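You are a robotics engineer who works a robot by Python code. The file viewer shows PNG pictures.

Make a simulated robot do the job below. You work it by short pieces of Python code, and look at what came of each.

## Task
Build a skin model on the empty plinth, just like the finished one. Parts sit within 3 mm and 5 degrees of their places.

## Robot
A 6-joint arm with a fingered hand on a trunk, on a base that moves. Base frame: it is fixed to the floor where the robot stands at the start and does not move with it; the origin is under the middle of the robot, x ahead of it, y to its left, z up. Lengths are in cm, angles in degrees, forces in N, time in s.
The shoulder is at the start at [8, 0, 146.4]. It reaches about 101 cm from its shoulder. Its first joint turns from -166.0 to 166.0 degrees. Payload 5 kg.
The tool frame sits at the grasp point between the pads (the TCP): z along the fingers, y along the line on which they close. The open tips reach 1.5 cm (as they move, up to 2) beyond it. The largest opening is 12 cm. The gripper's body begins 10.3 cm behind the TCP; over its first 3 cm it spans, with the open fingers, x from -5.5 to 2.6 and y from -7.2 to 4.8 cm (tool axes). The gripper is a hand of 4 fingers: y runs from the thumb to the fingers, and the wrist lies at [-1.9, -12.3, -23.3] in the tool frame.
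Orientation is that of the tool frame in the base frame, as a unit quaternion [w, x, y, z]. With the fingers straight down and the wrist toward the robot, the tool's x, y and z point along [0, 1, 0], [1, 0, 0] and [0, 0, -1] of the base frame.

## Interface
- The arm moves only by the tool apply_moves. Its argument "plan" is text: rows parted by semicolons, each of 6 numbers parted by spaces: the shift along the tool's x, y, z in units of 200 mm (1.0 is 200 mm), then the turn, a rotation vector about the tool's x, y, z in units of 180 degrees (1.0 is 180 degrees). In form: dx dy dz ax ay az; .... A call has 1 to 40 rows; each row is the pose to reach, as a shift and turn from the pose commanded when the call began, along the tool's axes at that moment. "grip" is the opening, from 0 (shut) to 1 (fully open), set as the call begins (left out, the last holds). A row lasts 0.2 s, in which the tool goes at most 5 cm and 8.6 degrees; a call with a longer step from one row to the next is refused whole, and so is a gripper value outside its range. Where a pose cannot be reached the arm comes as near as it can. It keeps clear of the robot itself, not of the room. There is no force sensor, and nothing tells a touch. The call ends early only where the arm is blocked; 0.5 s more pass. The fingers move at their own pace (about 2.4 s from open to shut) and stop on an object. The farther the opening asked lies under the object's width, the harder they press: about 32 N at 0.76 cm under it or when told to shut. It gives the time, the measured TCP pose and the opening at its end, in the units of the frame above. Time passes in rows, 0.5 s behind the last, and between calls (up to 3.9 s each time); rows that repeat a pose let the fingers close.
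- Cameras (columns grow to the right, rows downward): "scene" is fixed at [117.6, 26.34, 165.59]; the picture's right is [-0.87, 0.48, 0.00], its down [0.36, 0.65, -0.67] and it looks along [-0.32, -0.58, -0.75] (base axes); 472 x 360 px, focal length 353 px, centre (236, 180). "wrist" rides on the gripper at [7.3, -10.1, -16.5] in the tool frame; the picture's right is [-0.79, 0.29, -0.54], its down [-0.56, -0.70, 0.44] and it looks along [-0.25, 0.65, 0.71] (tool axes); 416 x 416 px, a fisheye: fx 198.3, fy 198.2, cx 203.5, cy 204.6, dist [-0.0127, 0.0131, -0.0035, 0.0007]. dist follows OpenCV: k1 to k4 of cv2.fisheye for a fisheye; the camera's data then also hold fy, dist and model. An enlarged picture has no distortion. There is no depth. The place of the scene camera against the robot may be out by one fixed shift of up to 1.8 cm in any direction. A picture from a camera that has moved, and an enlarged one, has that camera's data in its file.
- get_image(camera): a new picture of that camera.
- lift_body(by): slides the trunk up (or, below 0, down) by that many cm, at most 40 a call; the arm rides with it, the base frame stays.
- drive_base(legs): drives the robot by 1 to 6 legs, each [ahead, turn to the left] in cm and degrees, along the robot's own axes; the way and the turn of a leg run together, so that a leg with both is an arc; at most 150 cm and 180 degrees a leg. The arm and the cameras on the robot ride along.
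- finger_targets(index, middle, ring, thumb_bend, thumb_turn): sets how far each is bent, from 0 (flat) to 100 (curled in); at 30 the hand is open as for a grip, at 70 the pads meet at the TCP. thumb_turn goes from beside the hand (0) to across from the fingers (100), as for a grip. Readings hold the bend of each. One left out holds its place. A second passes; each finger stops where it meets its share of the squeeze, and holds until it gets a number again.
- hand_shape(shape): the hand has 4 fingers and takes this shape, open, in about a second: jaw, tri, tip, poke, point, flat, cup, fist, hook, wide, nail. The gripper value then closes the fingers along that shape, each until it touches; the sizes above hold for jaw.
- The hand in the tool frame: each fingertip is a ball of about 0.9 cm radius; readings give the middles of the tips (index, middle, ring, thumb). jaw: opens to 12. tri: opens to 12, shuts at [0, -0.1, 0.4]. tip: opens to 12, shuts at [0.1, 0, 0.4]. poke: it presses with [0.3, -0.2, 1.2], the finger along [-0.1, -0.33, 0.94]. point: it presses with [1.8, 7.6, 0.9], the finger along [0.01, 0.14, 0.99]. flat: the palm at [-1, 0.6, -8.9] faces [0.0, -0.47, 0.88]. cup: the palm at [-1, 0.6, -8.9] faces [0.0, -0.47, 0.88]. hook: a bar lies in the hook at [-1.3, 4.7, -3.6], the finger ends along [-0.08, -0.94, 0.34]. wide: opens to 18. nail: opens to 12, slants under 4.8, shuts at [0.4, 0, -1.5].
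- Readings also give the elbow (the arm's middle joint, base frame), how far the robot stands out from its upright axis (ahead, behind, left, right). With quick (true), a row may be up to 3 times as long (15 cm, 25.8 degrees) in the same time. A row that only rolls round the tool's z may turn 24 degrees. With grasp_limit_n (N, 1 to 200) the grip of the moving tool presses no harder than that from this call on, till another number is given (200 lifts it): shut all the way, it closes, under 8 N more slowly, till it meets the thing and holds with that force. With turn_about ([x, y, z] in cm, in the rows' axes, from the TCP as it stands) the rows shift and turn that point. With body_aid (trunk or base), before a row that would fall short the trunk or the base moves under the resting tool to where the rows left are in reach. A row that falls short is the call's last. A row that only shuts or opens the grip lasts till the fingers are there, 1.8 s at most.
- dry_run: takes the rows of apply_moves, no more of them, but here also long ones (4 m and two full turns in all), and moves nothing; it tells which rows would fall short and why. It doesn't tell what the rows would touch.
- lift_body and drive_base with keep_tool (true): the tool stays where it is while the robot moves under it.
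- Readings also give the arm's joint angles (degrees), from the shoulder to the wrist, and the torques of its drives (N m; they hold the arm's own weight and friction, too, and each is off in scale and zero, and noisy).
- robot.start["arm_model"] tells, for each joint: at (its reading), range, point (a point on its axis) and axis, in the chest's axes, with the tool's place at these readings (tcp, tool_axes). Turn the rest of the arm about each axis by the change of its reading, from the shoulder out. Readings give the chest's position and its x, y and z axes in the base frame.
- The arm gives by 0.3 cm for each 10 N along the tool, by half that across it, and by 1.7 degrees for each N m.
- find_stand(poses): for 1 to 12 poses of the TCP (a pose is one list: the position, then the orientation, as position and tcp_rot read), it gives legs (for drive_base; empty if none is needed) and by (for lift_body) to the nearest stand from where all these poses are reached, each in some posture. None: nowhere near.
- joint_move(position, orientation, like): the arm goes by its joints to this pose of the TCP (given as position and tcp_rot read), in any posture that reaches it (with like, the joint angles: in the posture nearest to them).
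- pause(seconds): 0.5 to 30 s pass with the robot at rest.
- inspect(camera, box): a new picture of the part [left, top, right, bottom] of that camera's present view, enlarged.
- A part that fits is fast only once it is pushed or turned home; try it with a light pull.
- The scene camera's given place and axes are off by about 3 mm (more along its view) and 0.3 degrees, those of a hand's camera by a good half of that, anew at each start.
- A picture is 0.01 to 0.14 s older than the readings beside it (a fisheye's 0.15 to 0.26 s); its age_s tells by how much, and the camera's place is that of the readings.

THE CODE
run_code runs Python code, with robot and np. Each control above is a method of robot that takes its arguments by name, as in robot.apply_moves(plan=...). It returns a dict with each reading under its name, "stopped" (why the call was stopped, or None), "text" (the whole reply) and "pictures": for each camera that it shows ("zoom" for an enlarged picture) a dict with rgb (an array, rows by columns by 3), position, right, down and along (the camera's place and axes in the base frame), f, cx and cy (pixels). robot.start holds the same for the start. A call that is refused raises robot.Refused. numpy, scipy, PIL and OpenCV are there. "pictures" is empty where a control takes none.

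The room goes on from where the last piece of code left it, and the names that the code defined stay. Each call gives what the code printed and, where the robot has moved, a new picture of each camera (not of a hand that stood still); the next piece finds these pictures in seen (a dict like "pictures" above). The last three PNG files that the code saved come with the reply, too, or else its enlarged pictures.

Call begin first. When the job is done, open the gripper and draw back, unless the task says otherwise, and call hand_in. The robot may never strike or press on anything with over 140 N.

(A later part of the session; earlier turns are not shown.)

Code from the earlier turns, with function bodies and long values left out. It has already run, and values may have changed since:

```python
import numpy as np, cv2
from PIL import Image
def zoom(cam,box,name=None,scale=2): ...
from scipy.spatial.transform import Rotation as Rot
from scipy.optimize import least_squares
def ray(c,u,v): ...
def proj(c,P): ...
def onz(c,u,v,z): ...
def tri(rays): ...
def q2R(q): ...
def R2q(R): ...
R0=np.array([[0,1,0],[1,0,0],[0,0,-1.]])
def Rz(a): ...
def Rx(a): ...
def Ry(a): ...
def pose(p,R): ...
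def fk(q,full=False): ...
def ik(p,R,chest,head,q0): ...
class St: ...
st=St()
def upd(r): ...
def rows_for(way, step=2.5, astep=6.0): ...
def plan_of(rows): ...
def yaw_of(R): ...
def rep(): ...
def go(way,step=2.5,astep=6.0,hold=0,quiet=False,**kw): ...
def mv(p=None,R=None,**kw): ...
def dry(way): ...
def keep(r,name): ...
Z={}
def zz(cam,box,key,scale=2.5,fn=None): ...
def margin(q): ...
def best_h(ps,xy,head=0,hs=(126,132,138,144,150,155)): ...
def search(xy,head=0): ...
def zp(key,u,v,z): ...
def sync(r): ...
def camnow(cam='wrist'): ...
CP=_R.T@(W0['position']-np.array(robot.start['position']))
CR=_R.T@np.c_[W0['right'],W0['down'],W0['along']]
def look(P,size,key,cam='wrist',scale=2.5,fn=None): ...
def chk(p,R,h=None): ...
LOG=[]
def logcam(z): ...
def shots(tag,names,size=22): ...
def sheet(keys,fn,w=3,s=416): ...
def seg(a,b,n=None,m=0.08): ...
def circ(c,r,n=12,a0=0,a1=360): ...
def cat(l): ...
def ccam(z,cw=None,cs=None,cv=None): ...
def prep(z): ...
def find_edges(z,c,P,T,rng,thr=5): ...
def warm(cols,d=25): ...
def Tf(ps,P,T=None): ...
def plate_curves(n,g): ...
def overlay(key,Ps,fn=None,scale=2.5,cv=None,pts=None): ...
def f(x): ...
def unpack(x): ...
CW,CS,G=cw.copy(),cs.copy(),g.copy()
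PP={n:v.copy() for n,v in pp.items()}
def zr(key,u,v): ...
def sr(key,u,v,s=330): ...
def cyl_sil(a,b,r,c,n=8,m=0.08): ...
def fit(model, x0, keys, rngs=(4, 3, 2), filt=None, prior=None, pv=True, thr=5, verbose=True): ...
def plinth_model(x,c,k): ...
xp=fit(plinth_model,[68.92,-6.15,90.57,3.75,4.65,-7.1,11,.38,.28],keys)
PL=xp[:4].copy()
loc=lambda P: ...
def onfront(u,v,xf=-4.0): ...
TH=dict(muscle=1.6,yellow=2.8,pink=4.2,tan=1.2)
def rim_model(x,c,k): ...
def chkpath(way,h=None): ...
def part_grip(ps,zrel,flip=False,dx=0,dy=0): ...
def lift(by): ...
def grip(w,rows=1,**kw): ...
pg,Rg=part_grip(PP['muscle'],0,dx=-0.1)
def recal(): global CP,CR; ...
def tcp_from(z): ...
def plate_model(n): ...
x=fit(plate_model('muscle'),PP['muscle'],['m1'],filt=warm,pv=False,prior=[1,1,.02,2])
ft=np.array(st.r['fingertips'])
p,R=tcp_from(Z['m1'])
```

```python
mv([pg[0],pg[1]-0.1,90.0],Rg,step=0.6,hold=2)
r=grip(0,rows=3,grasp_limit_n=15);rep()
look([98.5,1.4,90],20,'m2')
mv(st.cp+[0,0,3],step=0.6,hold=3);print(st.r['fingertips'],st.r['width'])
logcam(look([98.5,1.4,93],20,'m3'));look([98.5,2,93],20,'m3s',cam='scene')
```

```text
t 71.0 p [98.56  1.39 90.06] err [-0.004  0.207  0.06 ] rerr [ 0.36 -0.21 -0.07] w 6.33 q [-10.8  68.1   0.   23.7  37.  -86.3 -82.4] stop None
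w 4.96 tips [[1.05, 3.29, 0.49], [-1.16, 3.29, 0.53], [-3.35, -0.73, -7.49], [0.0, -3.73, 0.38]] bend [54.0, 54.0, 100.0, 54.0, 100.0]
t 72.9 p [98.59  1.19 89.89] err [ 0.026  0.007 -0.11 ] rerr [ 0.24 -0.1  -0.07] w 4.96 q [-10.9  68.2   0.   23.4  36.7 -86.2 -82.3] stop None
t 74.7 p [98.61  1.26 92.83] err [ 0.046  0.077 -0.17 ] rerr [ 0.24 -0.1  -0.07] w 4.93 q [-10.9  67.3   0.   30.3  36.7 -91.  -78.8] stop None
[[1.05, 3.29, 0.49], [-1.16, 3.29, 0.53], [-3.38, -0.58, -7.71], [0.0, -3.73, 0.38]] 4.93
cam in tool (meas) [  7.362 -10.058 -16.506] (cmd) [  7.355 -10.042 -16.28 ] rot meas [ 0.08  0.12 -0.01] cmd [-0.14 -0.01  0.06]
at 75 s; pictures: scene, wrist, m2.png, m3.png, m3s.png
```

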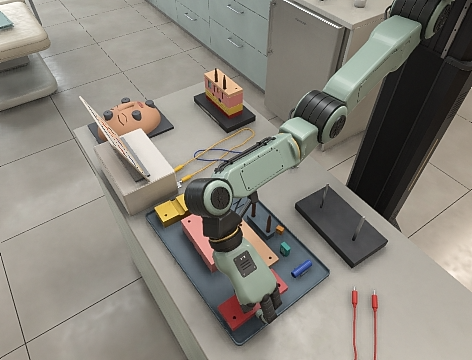

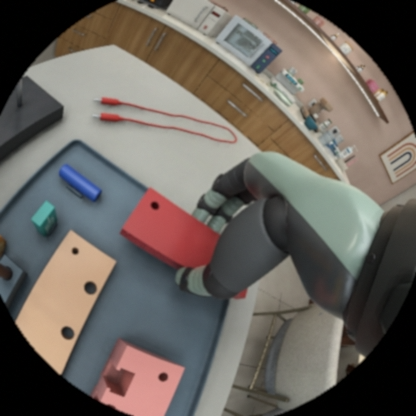

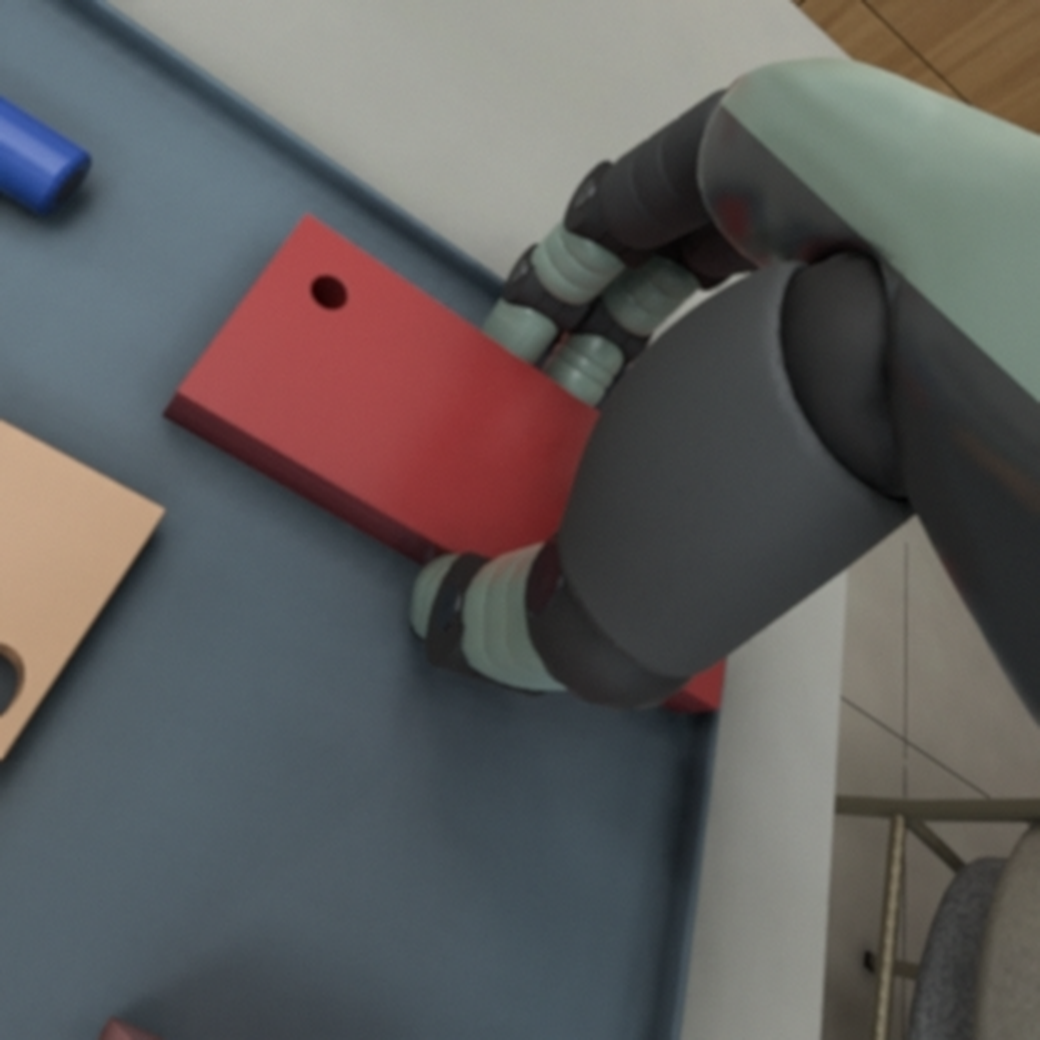

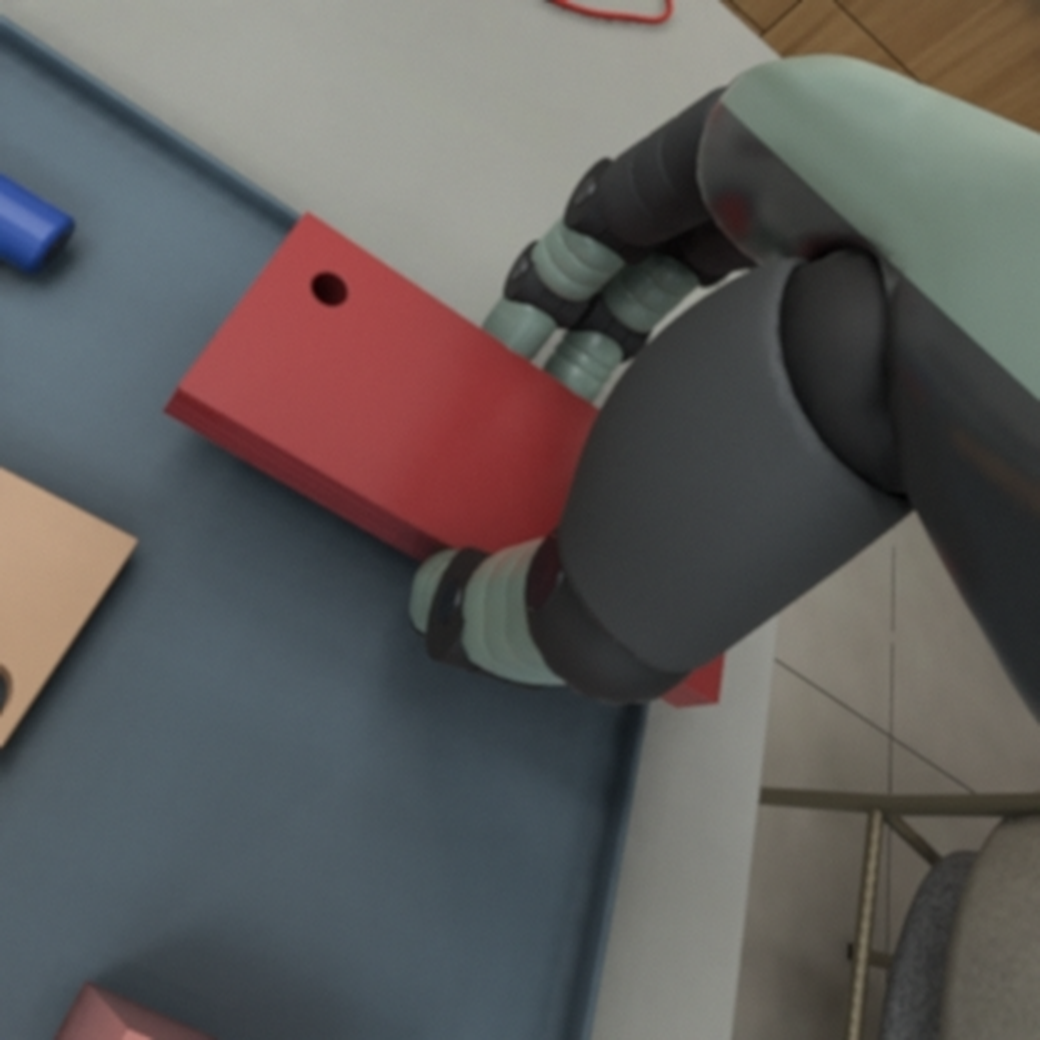

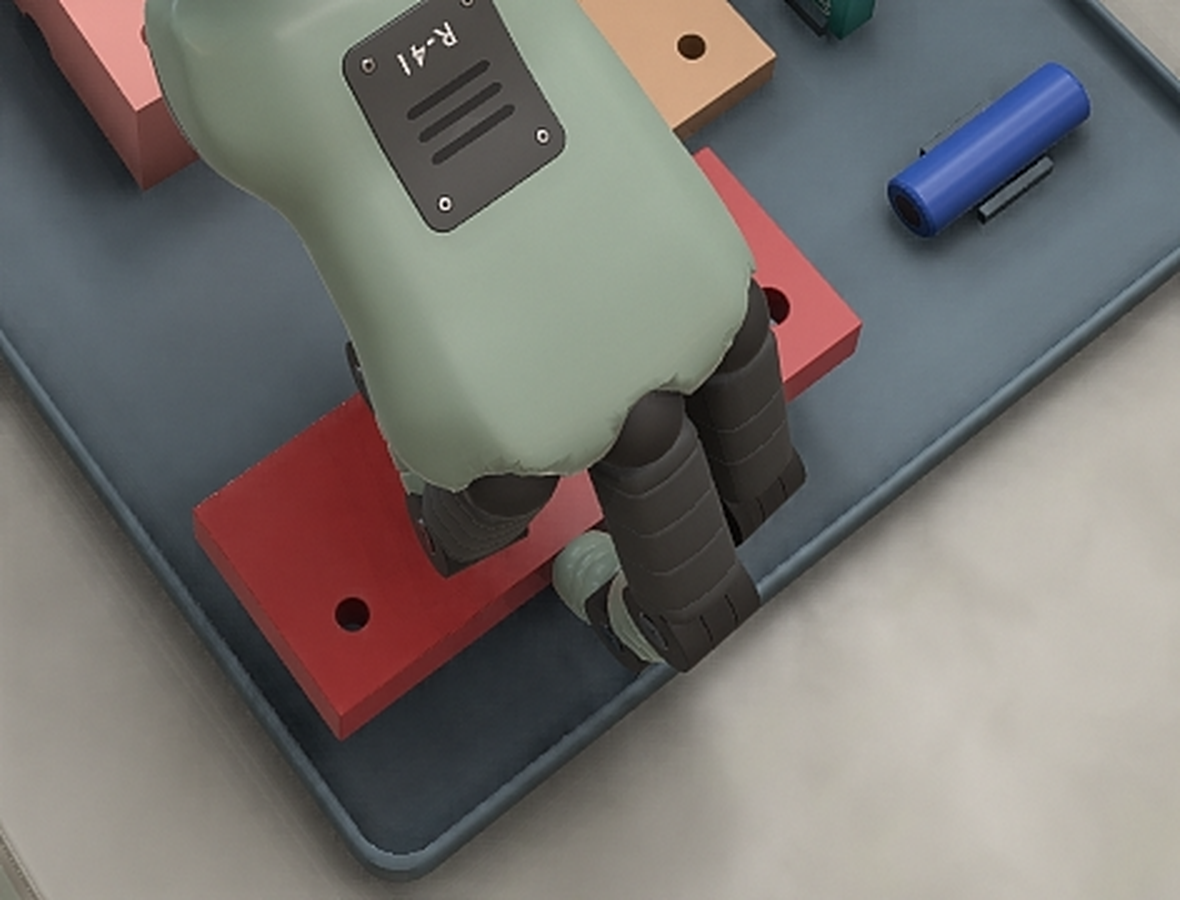

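```python
def box_bottom(n,ps,c):
    xb,xf,hl=G[:3];h=TH[n];R=Rx(ps[4])@Ry(ps[5])@Rz(ps[3]) if len(ps)>4 else Rz(ps[3]);l=[]
    return cat([seg([xb,-hl,-h],[xb,hl,-h],12),seg([xf,-hl,-h],[xf,hl,-h],12),seg([xb,hl,-h],[xf,hl,-h],6),seg([xb,-hl,-h],[xf,-hl,-h],6)])
def vis_bottom(n,ps,c):
    R=Rx(ps[4])@Ry(ps[5])@Rz(ps[3]) if len(ps)>4 else Rz(ps[3]);o=R.T@(c['position']-ps[:3])
    return np.r_[[o[0]>G[0]+3]*12,[o[0]<G[1]-3]*12,[o[1]>G[2]+3]*6,[o[1]<-G[2]-3]*6].astype(bool)
def held_model(n,ps0,bottom=True):
    cache={}
    def m(x,c,k):
        if k not in cache: cache[k]=vis_bottom(n,np.array(ps0),c)&bottom
        Pb,Tb=box_bottom(n,x,c);P,T=cat([plate_curves(n,G),(Pb[cache[k]],Tb[cache[k]])]);return Tf(x,P,T)
    return m
def ps2T(ps): return np.array(ps[:3],float),(Rx(ps[4])@Ry(ps[5])@Rz(ps[3]) if len(ps)>4 else Rz(ps[3]))
def T2ps(p,R):
    a=Rot.from_matrix(R).as_euler('XYZ',degrees=True);return np.r_[p,a[2],a[0],a[1]]
def ov2(keys,model,x,fn='a.png',scale=1.9):
    ims=[overlay(k,model(x,ccam(Z[k]),k)[0],scale=scale) for k in keys];h=max(i.shape[0] for i in ims)
    Image.fromarray(np.hstack([np.pad(i,((0,h-i.shape[0]),(0,0),(0,0))) for i in ims])).save(fn)
x0=np.r_[PP['muscle']+[0,-0.2,2.9,0],0,0];m=held_model('muscle',x0)
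x=fit(m,x0,['m3','m3s'],rngs=(6,4,2),filt=warm);ov2(['m3','m3s'],m,x)
# pose in the commanded tool frame
def set_hold(x):
    p,R=ps2T(x);st.hp=st.cR.T@(p-st.cp);st.hR=st.cR.T@R;print('in hand',st.hp,np.degrees(Rot.from_matrix(R0@st.hR).as_rotvec()))
def tool_for(ps):
    p,R=ps2T(ps);Rt=R@st.hR.T;return p-Rt@st.hp,Rt
def held_now(): return T2ps(st.cp+st.cR@st.hp,st.cR@st.hR)
set_hold(x)
lift(27.5)
tp,tR=tool_for(np.r_[PL[:2],104.5,PL[3]]);print(tp)
way=[([85,-2,116],Rz(60)@R0),([tp[0]+3,tp[1],110],tR),(tp,tR)];chkpath(way)
```

```text
fit [  98.304    2.344   92.802 -262.441   -0.001   -0.15 ] n [42, 58] med px 0.16
in hand [0.1   1.186 0.198] [-0.149  0.021 -0.193]
t 78.4 p [ 98.45   1.24 120.33] err [-0.114  0.057 -0.17 ] rerr [0.11 0.01 0.04] w 4.93 q [-10.9  67.4   0.   30.3  36.7 -91.1 -78.7] stop None
[ 67.704  -6.37  104.698]
path margin 16.2 err 0.0 end q [-37.  -4.   0. 125. -22. -90.  32.]
at 78 s; pictures: scene, wrist, a.png
```

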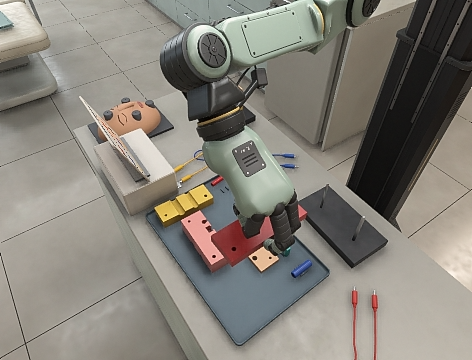

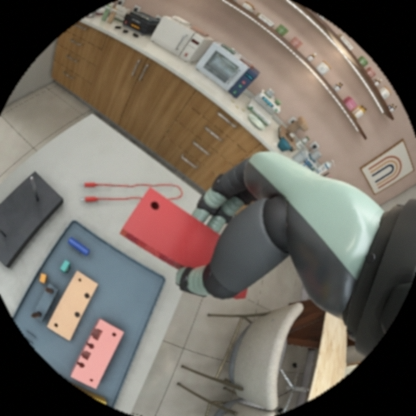

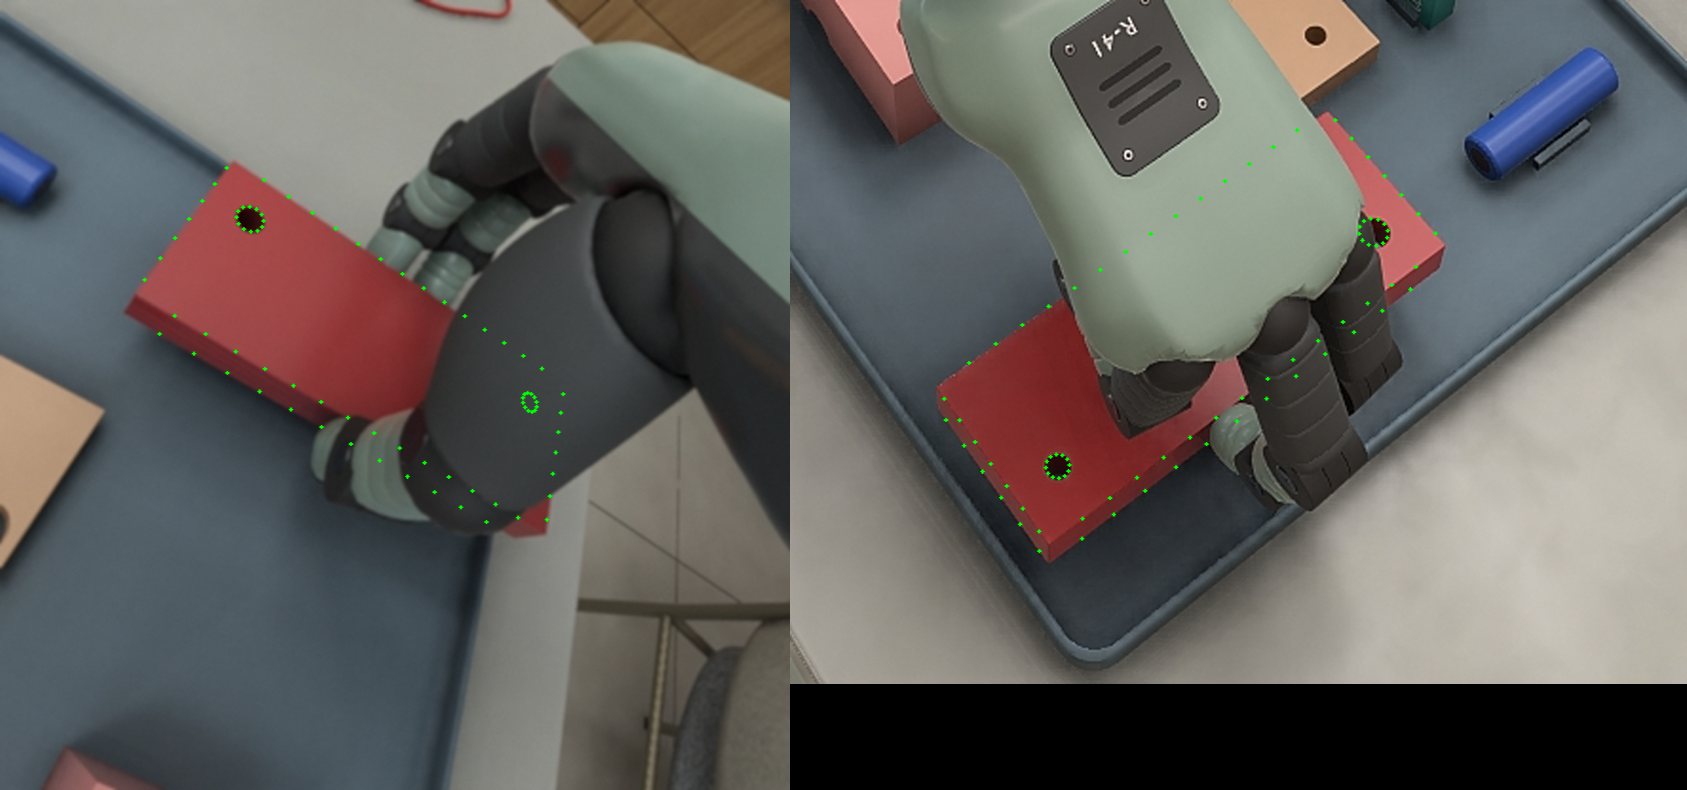

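```python
go(way,hold=1)
mv(tp-[0,0,1.3],step=0.7,hold=3)
def see_held(n,tag):
    ps=held_now();c=Tf(ps,np.array([-1.2,0,-3.]))
    logcam(look(c+[0,2,-2],22,tag+'w',fn='tmp.jpg'));look(c+[0,0,-1],22,tag+'s',cam='scene',fn='tmp.jpg')
    return ps
ps=see_held('muscle','m4');print(ps)
m=held_model('muscle',ps)
def both(m,pl=None):
    return lambda x,c,k: cat([m(x,c,k),plinth_model(xp,c,k)])
ov2(['m4w','m4s'],both(m),ps)
```

```text
t 83.2 p [ 67.65  -6.42 104.65] err [-0.054 -0.05  -0.048] rerr [-0.15  0.01  0.23] w 4.93 q [-37.1  -4.1   0.  124.3 -21.8 -89.4  32.2] stop None
t 84.3 p [ 67.65  -6.25 103.4 ] err [-0.054  0.12   0.002] rerr [-0.15  0.01  0.23] w 4.91 q [-37.3  -4.8   0.  122.5 -21.9 -87.3  33.2] stop None
cam in tool (meas) [  7.268 -10.114 -16.38 ] (cmd) [  7.394 -10.182 -16.367] rot meas [-0.03  0.09  0.01] cmd [-0.01 -0.06 -0.22]
[ 68.88   -6.186 103.2     3.876  -0.      0.   ]
at 84 s; pictures: scene, wrist, a.png
```

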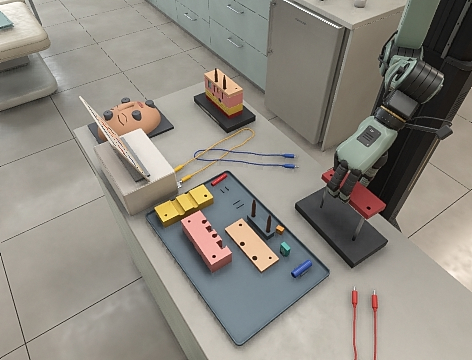

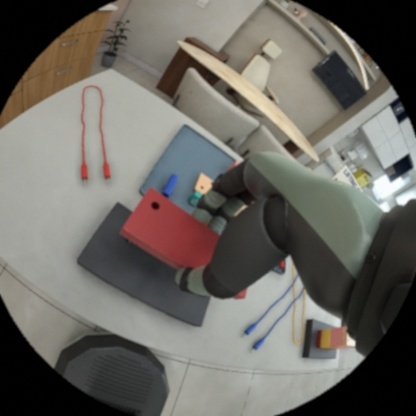

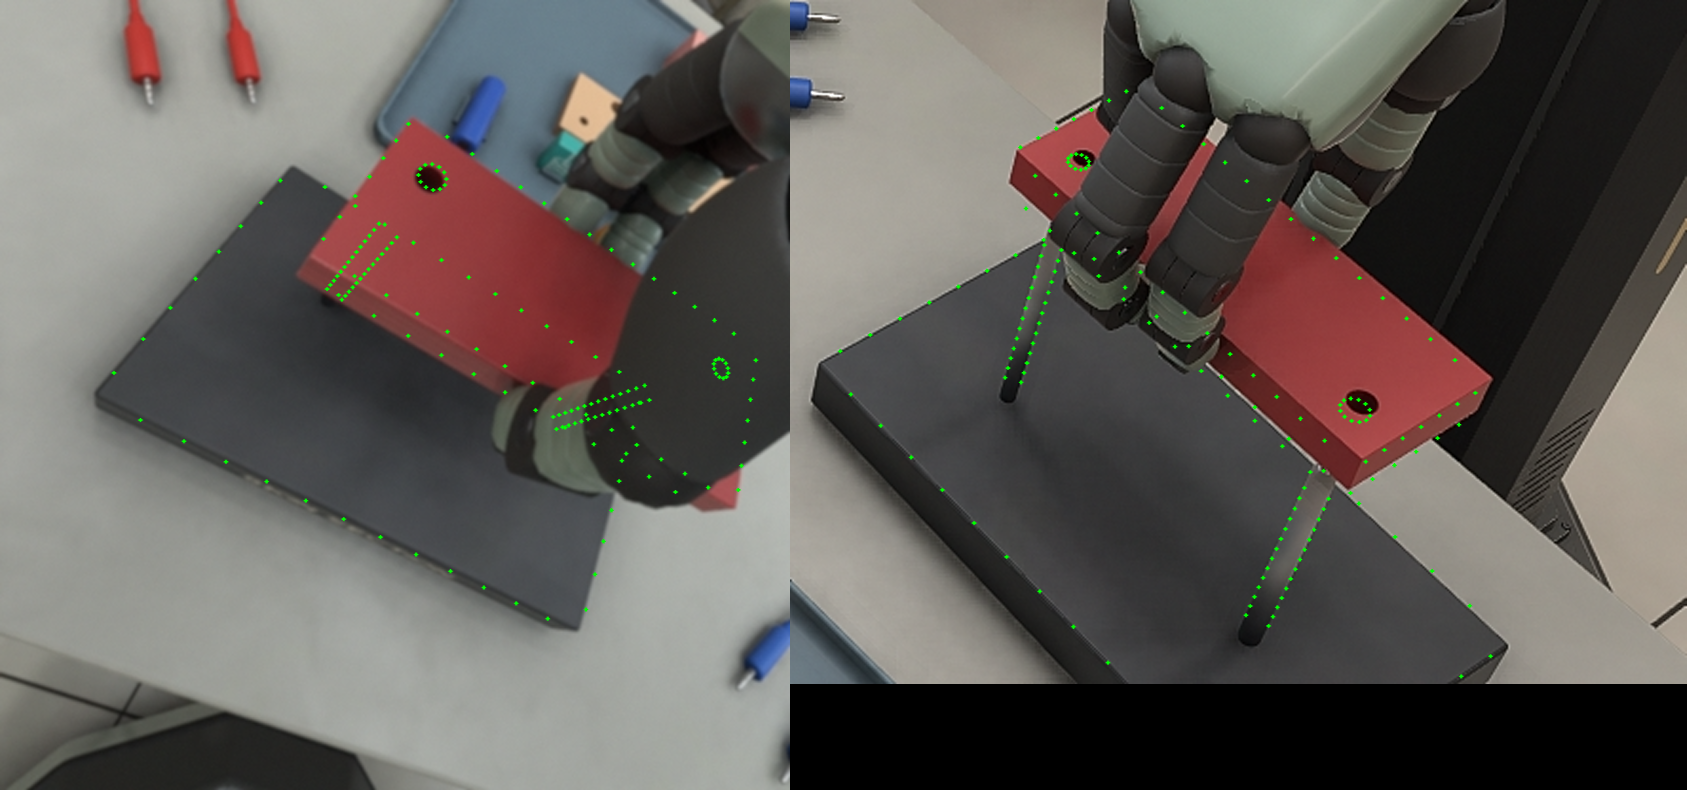

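```python
def occluded(P,c,ps,lo,hi):
    p,R=ps2T(ps);o=R.T@(c['position']-p);D=(P-p)@R-o
    with np.errstate(divide='ignore',invalid='ignore'):
        t1=(np.array(lo)-o)/D;t2=(np.array(hi)-o)/D
    tn=np.minimum(t1,t2).max(1);tf=np.maximum(t1,t2).min(1);return (tn<tf)&(tn<0.995)&(tf>0)
def pbox(n,e=0.15): return [G[1]-e,-G[2]-e,-TH[n]-e],[G[0]+e,G[2]+e,e]
PLACED={}   # name -> pose on the plinth
def static_pts(c,held=None):
    ps=xp[:4];xb,xf,hl,rb,rs=xp[4:9]
    l=[Tf(ps,*cat([seg([xb,-hl,0],[xb,hl,0],24),seg([xf,-hl,0],[xf,hl,0],24),seg([xb,hl,0],[xf,hl,0],16),seg([xb,-hl,0],[xf,-hl,0],16)]))]
    z0=max([0]+[v[2]-ps[2] for v in PLACED.values()])
    if z0<8: l+=[cyl_sil(*Tf(ps,np.array([[0,6,z0+.3],[0,6,9.]])),rb,c,14),cyl_sil(*Tf(ps,np.array([[0,-6,z0+.3],[0,-6,9.]])),rs,c,14)]
    for n,v in PP.items():
        if n in ONTRAY: l.append(Tf(v,*plate_curves(n,G)))
    if PLACED:
        n=max(PLACED,key=lambda n:PLACED[n][2]);l.append(Tf(PLACED[n],*plate_curves(n,G)))
    P,T=cat(l);ok=np.ones(len(P),bool)
    if held: ok&=~occluded(P,c,held[1],*pbox(held[0]))
    for n,v in PLACED.items(): ok&=~occluded(P,c,v,*pbox(n,-0.05))
    return P[ok],T[ok]
ONTRAY={'yellow','pink','tan'}
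def fit2(model,x0,keys,held=None,rngs=(5,3,2),filt=warm,prior=None,static=True,show='a.png',thr=5):
    x0=np.array(x0,float);nx=len(x0);x=np.r_[x0,np.zeros(6*len(keys))]
    cam=lambda x,i:ccam(Z[keys[i]],cv=x[nx+6*i:nx+6*i+6])
    for rng in rngs:
        M=[]
        for i,k in enumerate(keys):
            c=cam(x,i);P,T=model(x[:nx],c,k);q,nn,ok,cols=find_edges(Z[k],c,P,T,rng,thr)
            if filt: ok&=filt(cols)
            Ps,Ts=static_pts(c,(held,x[:6]) if held else None);qs,ns,oks,_=find_edges(Z[k],c,Ps,Ts,min(rng,3),12)
            if not static or Z[k]['cam']=='scene': oks[:]=False
            M.append((q,nn,ok,Ps[oks],qs[oks],ns[oks]))
        def res(x):
            o=[]
            for i,k in enumerate(keys):
                c=cam(x,i);q,nn,ok,Ps,qs,ns=M[i];o.append((((proj(c,model(x[:nx],c,k)[0])-q)*nn).sum(1))[ok]/0.4)
                if len(Ps)>1:o.append(((proj(c,Ps)-qs)*ns).sum(1)/0.5)
                o.append(x[nx+6*i:nx+6*i+6]/(np.r_[[.05]*3,[.06]*3]*(0.02 if Z[k]['cam']=='scene' else 1)))
            if prior is not None:o.append((x[:nx]-x0)/np.array(prior))
            return np.concatenate(o)
        s=least_squares(res,x,loss='cauchy',f_scale=1.5,max_nfev=25);x=s.x
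    print('fit',x[:nx],'n',[(int(m[2].sum()),len(m[3])) for m in M],'med px',round(np.median(abs(s.fun))*.45,2))
    for i,k in enumerate(keys):
        Z[k]['cv']=x[nx+6*i:nx+6*i+6]
        if Z[k]['cam']=='wrist':print('   view',k,Z[k]['cv'])
    if show:
        ims=[overlay(k,np.vstack([model(x[:nx],cam(x,i),k)[0][M[i][2]],M[i][3]]),scale=1.9,cv=Z[k]['cv']) for i,k in enumerate(keys[:3])];h=max(i.shape[0] for i in ims)
        Image.fromarray(np.hstack([np.pad(i,((0,h-i.shape[0]),(0,0),(0,0))) for i in ims])).save(show)
    return x[:nx]
def hole_err(x,n):
    p,R=ps2T(x);E=[]
    for s in (6,-6):
        E.append(Rz(-PL[3])@(p+R@[0,s,-TH[n]]-Tf(PL,np.array([0,s,0.]))))
    print('hole err big',E[0],'small',E[1],'tilt',x[4:6])
x=fit2(m,ps,['m4w','m4s'],held='muscle');hole_err(x,'muscle')
```

```text
fit [ 68.636  -6.235 103.306   3.833   0.91    0.093] n [(41, 69), (60, 0)] med px 0.24
   view m4w [ 0.037  0.026  0.11  -0.032 -0.006 -0.038]
hole err big [-0.244 -0.008 11.203] small [-0.253 -0.006 11.012] tilt [0.91  0.093]
at 84 s; pictures: a.png
```

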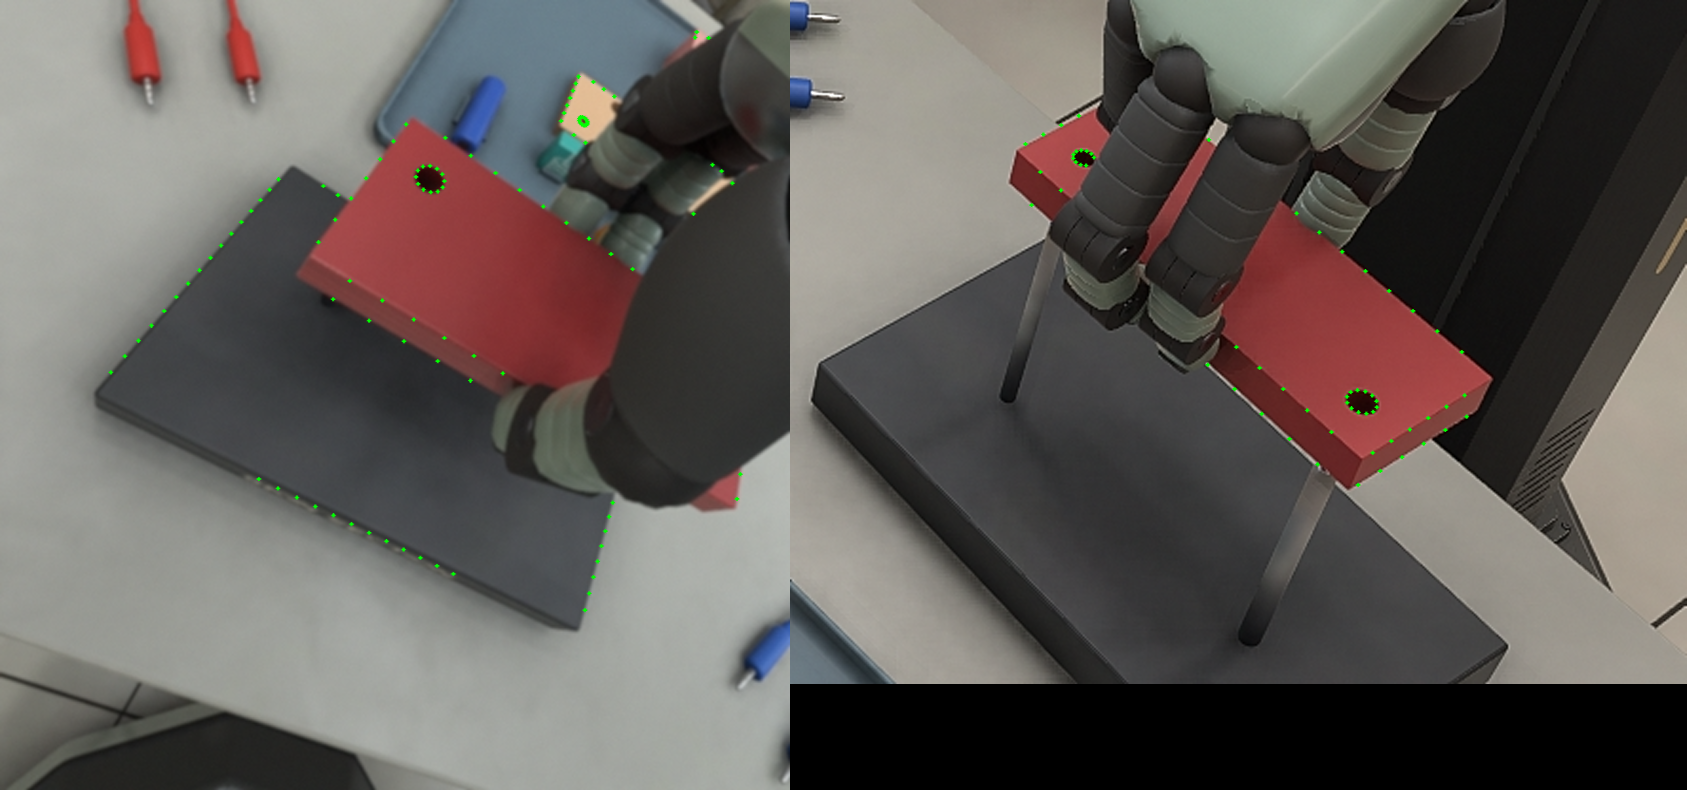

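```python
def plinth_edges(ps,xb,xf,hl,c,hb=None,e=0):
    o=Rz(-ps[3])@(c['position']-ps[:3]);l=[]
    for vis,a,b,n,d in ((o[0]>xb,[xb,-hl],[xb,hl],24,[1,0]),(o[0]<xf,[xf,-hl],[xf,hl],24,[-1,0]),(o[1]>hl,[xb,hl],[xf,hl],16,[0,1]),(o[1]<-hl,[xb,-hl],[xf,-hl],16,[0,-1])):
        z=hb if vis else 0;d=np.array(d)*(e if vis else 0);l.append(seg([*(a+d),z],[*(b+d),z],n))
    return Tf(ps,*cat(l))
def pm2(x,c,k):
    ps=x[:4];xb,xf,hl,rb,rs,hb,e=x[4:11]
    return cat([plinth_edges(ps,xb,xf,hl,c,hb,e),cyl_sil(*Tf(ps,np.array([[0,6,.3],[0,6,9.]])),rb,c,20),cyl_sil(*Tf(ps,np.array([[0,-6,.3],[0,-6,9.]])),rs,c,20)])
xp2=fit(pm2,np.r_[xp,-2.4,0.05],['G_plinth','H_plinth','I_plinth','D_plinth','S_plinth','w1a','C_plinth','s_pl'],rngs=(4,3,2))
def static_pts(c,held=None):
    ps=xp2[:4];xb,xf,hl,rb,rs,hb,e=xp2[4:11]
    l=[plinth_edges(ps,xb,xf,hl,c,hb,e)]
    z0=max([0]+[v[2]-ps[2] for v in PLACED.values()])
    if z0<8: l+=[cyl_sil(*Tf(ps,np.array([[0,6,z0+.3],[0,6,9.]])),rb,c,14),cyl_sil(*Tf(ps,np.array([[0,-6,z0+.3],[0,-6,9.]])),rs,c,14)]
    for n,v in PP.items():
        if n in ONTRAY: l.append(Tf(v,*plate_curves(n,G)))
    if PLACED:
        n=max(PLACED,key=lambda n:PLACED[n][2]);l.append(Tf(PLACED[n],*plate_curves(n,G)))
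    P,T=cat(l);ok=np.ones(len(P),bool)
    if held: ok&=~occluded(P,c,held[1],*pbox(held[0]))
    for n,v in PLACED.items(): ok&=~occluded(P,c,v,*pbox(n,-0.05))
    return P[ok],T[ok]
PL=xp2[:4].copy()
x=fit2(m,x,['m4w','m4s'],held='muscle',show=None);hole_err(x,'muscle')
set_hold(x)
mv(*tool_for(np.r_[PL[:2],102.5,PL[3]]),step=0.4,hold=3)
ps=see_held('muscle','m5');m=held_model('muscle',ps)
x=fit2(m,ps,['m5w','m5s'],held='muscle');hole_err(x,'muscle')
```

```text
fit [68.888 -6.21  90.445  3.866  4.835 -7.209 11.008  0.392  0.289 -2.026  0.005] n [152, 139, 152, 133, 139, 145, 138, 148] med px 0.11
fit [ 68.62   -6.24  103.294   3.938   0.782   0.017] n [(42, 74), (60, 0)] med px 0.18
   view m4w [ 0.104  0.05  -0.039 -0.045 -0.112  0.037]
hole err big [-0.276  0.009 11.33 ] small [-0.261  0.011 11.166] tilt [0.782 0.017]
in hand [0.065 0.922 0.105] [ 0.633 -0.016 -0.131]
t 85.6 p [ 67.92  -6.27 102.49] err [-0.053  0.068 -0.116] rerr [0.21 0.42 0.3 ] w 4.91 q [-37.1  -4.6   0.  121.  -21.9 -86.5  33.3] stop None
cam in tool (meas) [  7.316 -10.212 -16.356] (cmd) [  7.265 -10.183 -16.343] rot meas [-0.16 -0.04  0.05] cmd [ 0.24  0.21 -0.25]
fit [ 68.861  -6.218 102.464   3.582   0.809   0.305] n [(40, 69), (61, 0)] med px 0.16
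   view m5w [ 0.068 -0.032 -0.082  0.001 -0.044 -0.017]
hole err big [-0.005  0.016 10.505] small [-0.064  0.018 10.332] tilt [0.809 0.305]
at 86 s; pictures: scene, wrist, a.png
```

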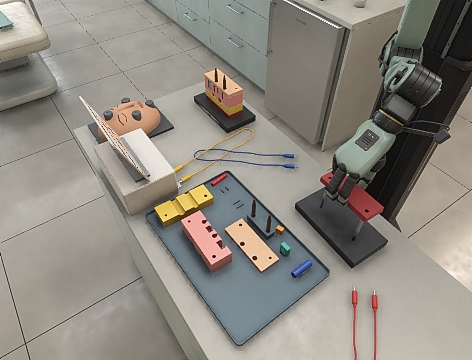

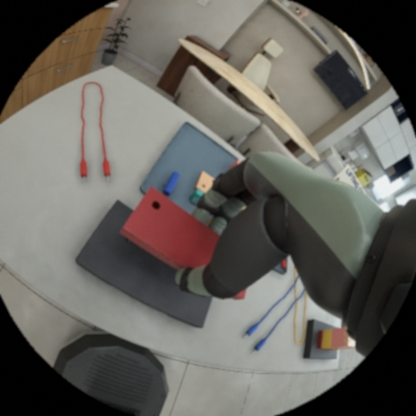

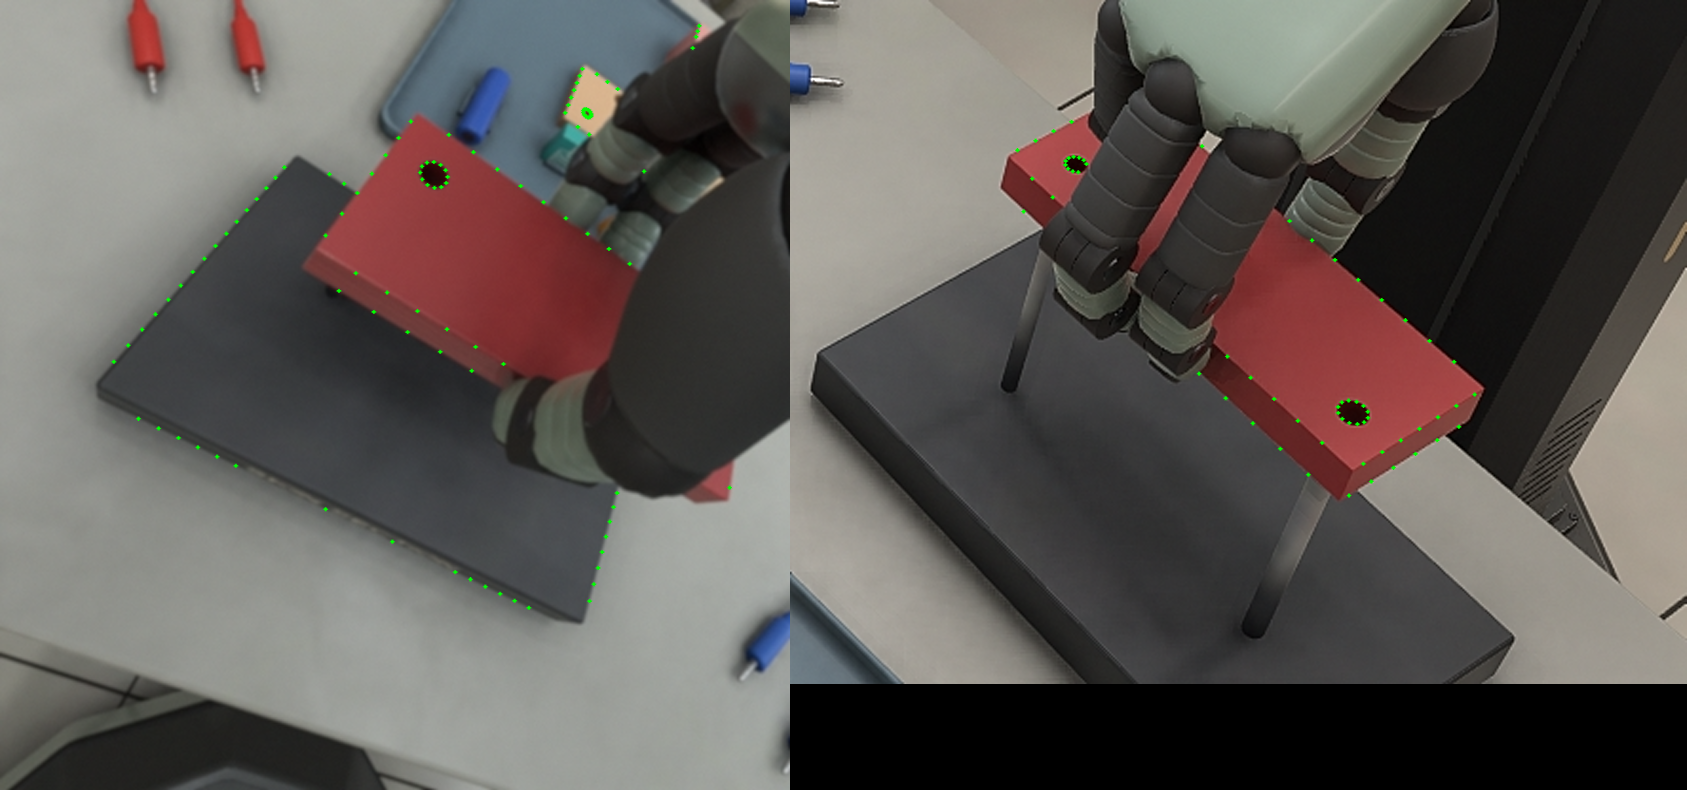

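```python
ZP=90.55;PL[2]=ZP
def incam(key,n,ps):
    m=held_model(n,ps);x=fit(m,ps,[key],rngs=(4,2),filt=warm,pv=False,verbose=False);c=ccam(Z[key]);p,R=ps2T(x);Rc=np.c_[c['right'],c['down'],c['along']];Rt=Rc@CR.T
    print(key,Rt.T@(p-c['position'])+CP,np.degrees(Rot.from_matrix(R0@Rt.T@R).as_rotvec()))
incam('m3','muscle',np.array([98.304,2.344,92.802,-262.441,0,-.15]));incam('m4w','muscle',np.array([68.62,-6.24,103.294,3.938,.78,0]));incam('m5w','muscle',x)
set_hold(x)
mv(*tool_for(np.r_[PL[:2],102.2,PL[3]]),step=0.4,hold=3)
ps=see_held('muscle','m6');m=held_model('muscle',ps)
x=fit2(m,ps,['m6w','m6s'],held='muscle',show=None);hole_err(x,'muscle');incam('m6w','muscle',x)
```

```text
m3 [0.127 1.006 0.059] [-0.153  0.135 -0.072]
m4w [0.102 0.997 0.084] [ 0.101  0.115 -0.388]
m5w [0.068 0.983 0.085] [ 1.102  0.04  -0.749]
in hand [0.06  0.895 0.141] [ 1.46   0.236 -0.411]
t 86.7 p [ 67.88  -6.29 102.35] err [-0.119  0.042  0.011] rerr [ 0.16 -0.03  0.02] w 4.85 q [-37.8  -4.6   0.  120.5 -23.3 -86.1  33.6] stop None
cam in tool (meas) [  7.298 -10.166 -16.36 ] (cmd) [  7.302 -10.297 -16.384] rot meas [ 0.06 -0.04 -0.01] cmd [ 0.02  0.11 -0.03]
fit [ 68.922  -6.251 102.25    3.989   0.26   -0.194] n [(40, 73), (63, 0)] med px 0.15
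   view m6w [ 0.056 -0.057  0.027  0.023  0.02   0.013]
hole err big [ 0.024 -0.036 10.126] small [ 0.05  -0.036 10.074] tilt [ 0.26  -0.194]
m6w [0.07  0.987 0.081] [ 1.13   0.043 -0.721]
at 87 s; pictures: scene, wrist, 129_zoom.png, 130_zoom.png
```

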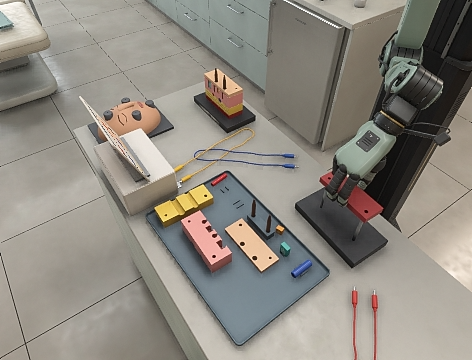

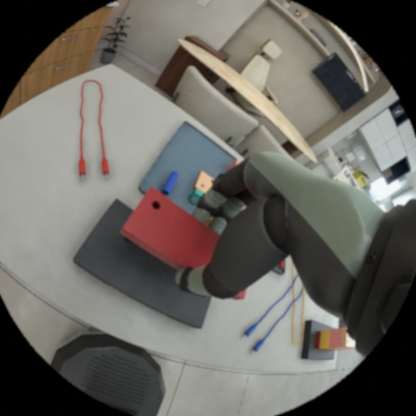

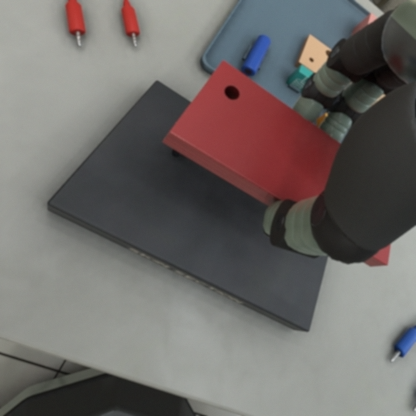

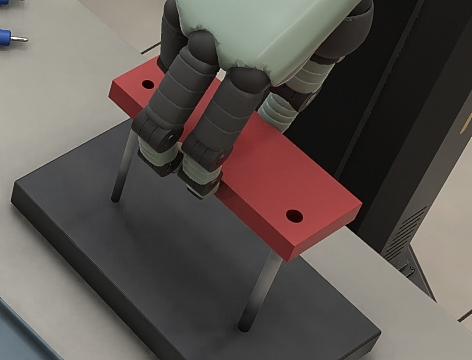

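```python
def torq(): return np.array(st.r['joint torques'])
print(torq())
mv(st.cp+Rz(PL[3])@[-0.03,0.035,-1.7],step=0.2,hold=3);print(torq())
ps=see_held('muscle','m7');m=held_model('muscle',ps)
x=fit2(m,ps,['m7w','m7s'],held='muscle');hole_err(x,'muscle');incam('m7w','muscle',x)
```

```text
[ 0.8   9.18 -2.53 10.89 -0.87  1.55  0.27]
t 89.2 p [ 67.94  -6.31 100.58] err [-0.027 -0.011 -0.059] rerr [ 0.16 -0.03 -0.14] w 4.91 q [-38.   -5.4   0.  118.2 -23.5 -83.4  35. ] stop None
[ 0.24  8.03 -2.76 11.23 -0.57  1.81  0.35]
cam in tool (meas) [  7.461 -10.334 -16.325] (cmd) [  7.436 -10.355 -16.278] rot meas [-0.06 -0.1  -0.13] cmd [-0.1   0.05  0.02]
fit [ 68.87   -6.162 100.526   4.435  -0.017  -0.191] n [(39, 76), (63, 0)] med px 0.16
   view m7w [ 0.153 -0.095  0.006 -0.022 -0.045  0.027]
hole err big [-0.069  0.048  8.373] small [0.05  0.048 8.379] tilt [-0.017 -0.191]
m7w [0.065 0.994 0.09 ] [ 0.886 -0.208 -0.041]
at 89 s; pictures: scene, wrist, a.png
```

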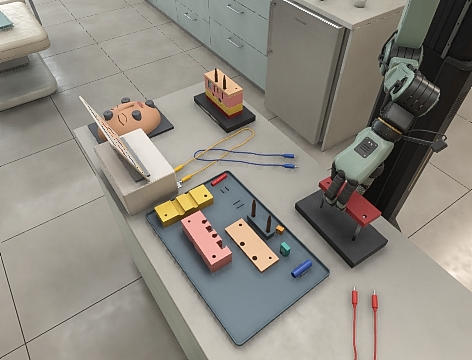

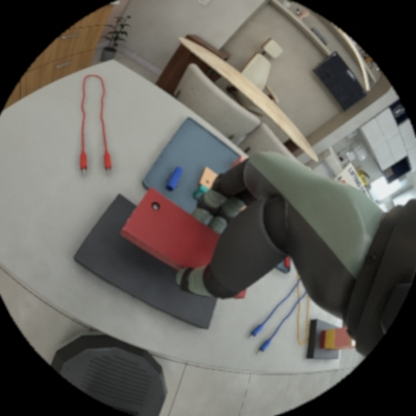

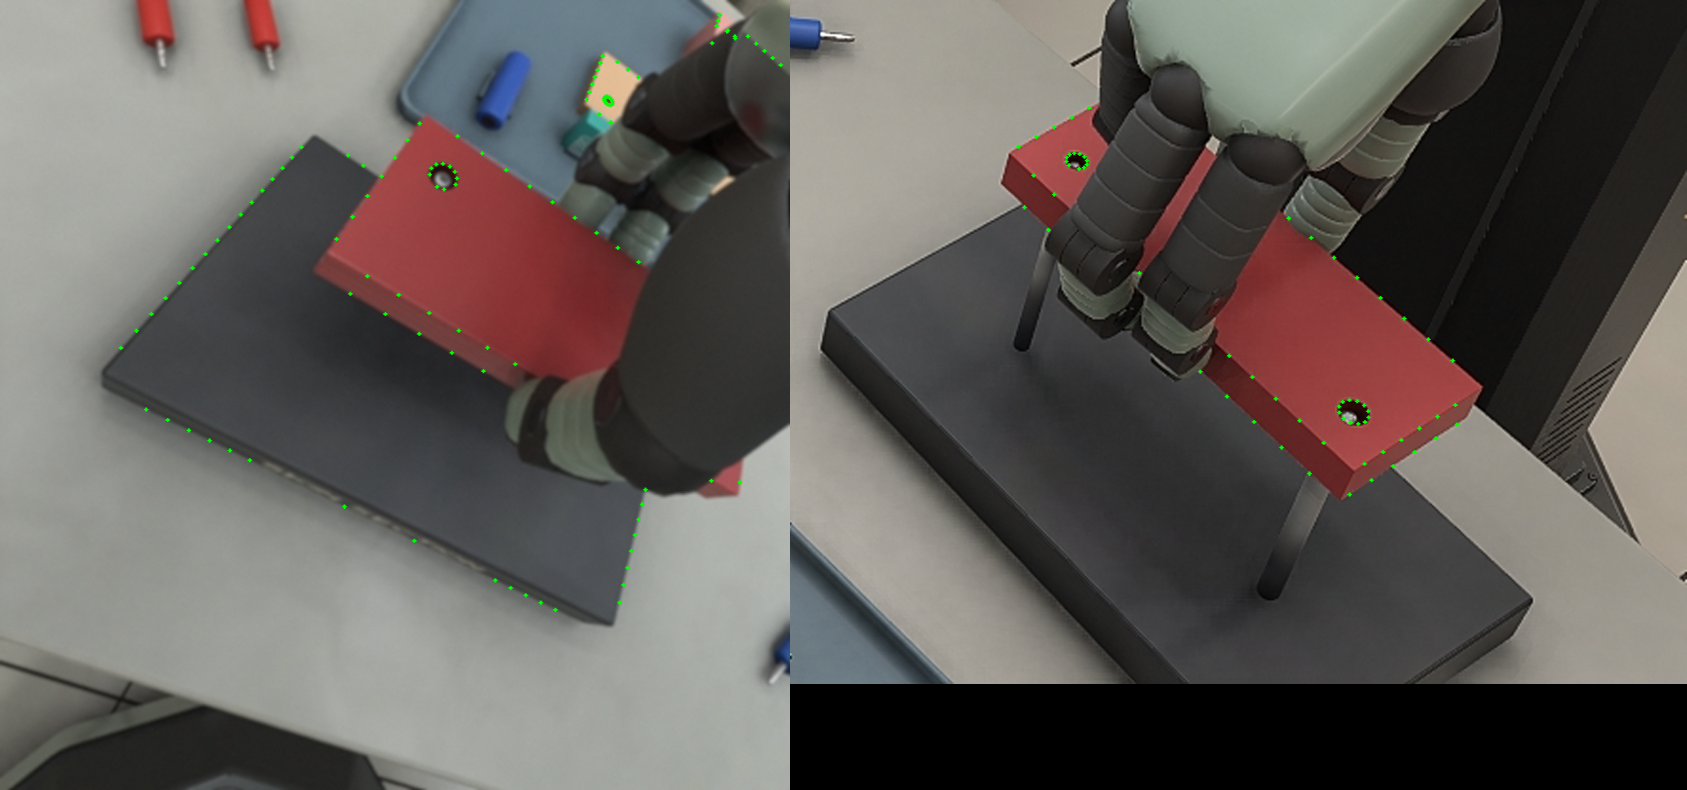

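```python
def step_down(n,dz,tag,step=0.4,show=None,corr=(0,0)):
    mv(st.cp+Rz(PL[3])@[corr[0],corr[1],-dz],step=step,hold=2);print(torq())
    ps=see_held(n,tag);m=held_model(n,ps)
    x=fit2(m,ps,[tag+'w',tag+'s'],held=n,show=show);hole_err(x,n);incam(tag+'w',n,x);return x
set_hold(x)
x=step_down('muscle',3.5,'m8')
if abs(x[2]-97.03)<0.25 and max(abs(x[4:]))<1.5:
    set_hold(x);x=step_down('muscle',4.3,'m9',show='a.png')
```

```text
in hand [0.073 0.91  0.115] [1.43  0.04  0.156]
t 91.5 p [67.9  -6.27 97.11] err [-0.067  0.029 -0.029] rerr [ 0.16 -0.03  0.02] w 4.9 q [-37.9  -6.5   0.  113.4 -23.8 -78.   37.3] stop None
[ 0.56  7.57 -2.96 11.78 -0.7   1.78  0.34]
cam in tool (meas) [  7.353 -10.102 -16.371] (cmd) [  7.341 -10.182 -16.355] rot meas [ 0.05 -0.09  0.05] cmd [0.   0.06 0.03]
fit [68.904 -6.159 97.095  4.226 -0.001 -0.225] n [(39, 70), (58, 0)] med px 0.18
   view m8w [ 0.104 -0.048 -0.069  0.02  -0.109 -0.009]
hole err big [-0.013  0.048  4.943] small [0.063 0.049 4.946] tilt [-0.001 -0.225]
m8w [0.099 0.998 0.099] [ 0.775 -0.143 -0.201]
in hand [0.071 0.944 0.046] [ 1.443  0.007 -0.053]
t 94.2 p [67.96 -6.33 92.7 ] err [-0.007 -0.031 -0.139] rerr [-0.08 -0.12  0.02] w 4.82 q [-38.   -7.3   0.  106.8 -24.7 -71.2  40.5] stop None
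[-0.41  8.18 -2.29 11.24 -0.4   1.81  0.34]
cam in tool (meas) [  7.343 -10.246 -16.518] (cmd) [  7.34  -10.292 -16.345] rot meas [0.04 0.07 0.05] cmd [-0.07 -0.02  0.04]
fit [68.832 -6.148 92.714  4.117 -1.745 -0.683] n [(37, 91), (57, 0)] med px 0.18
   view m9w [ 0.097 -0.077 -0.019 -0.024 -0.169  0.014]
hole err big [-0.062  0.012  0.378] small [-0.009  0.018  0.752] tilt [-1.745 -0.683]
m9w [0.125 1.033 0.207] [-0.723 -1.086  0.035]
at 94 s; pictures: scene, wrist, a.png
```

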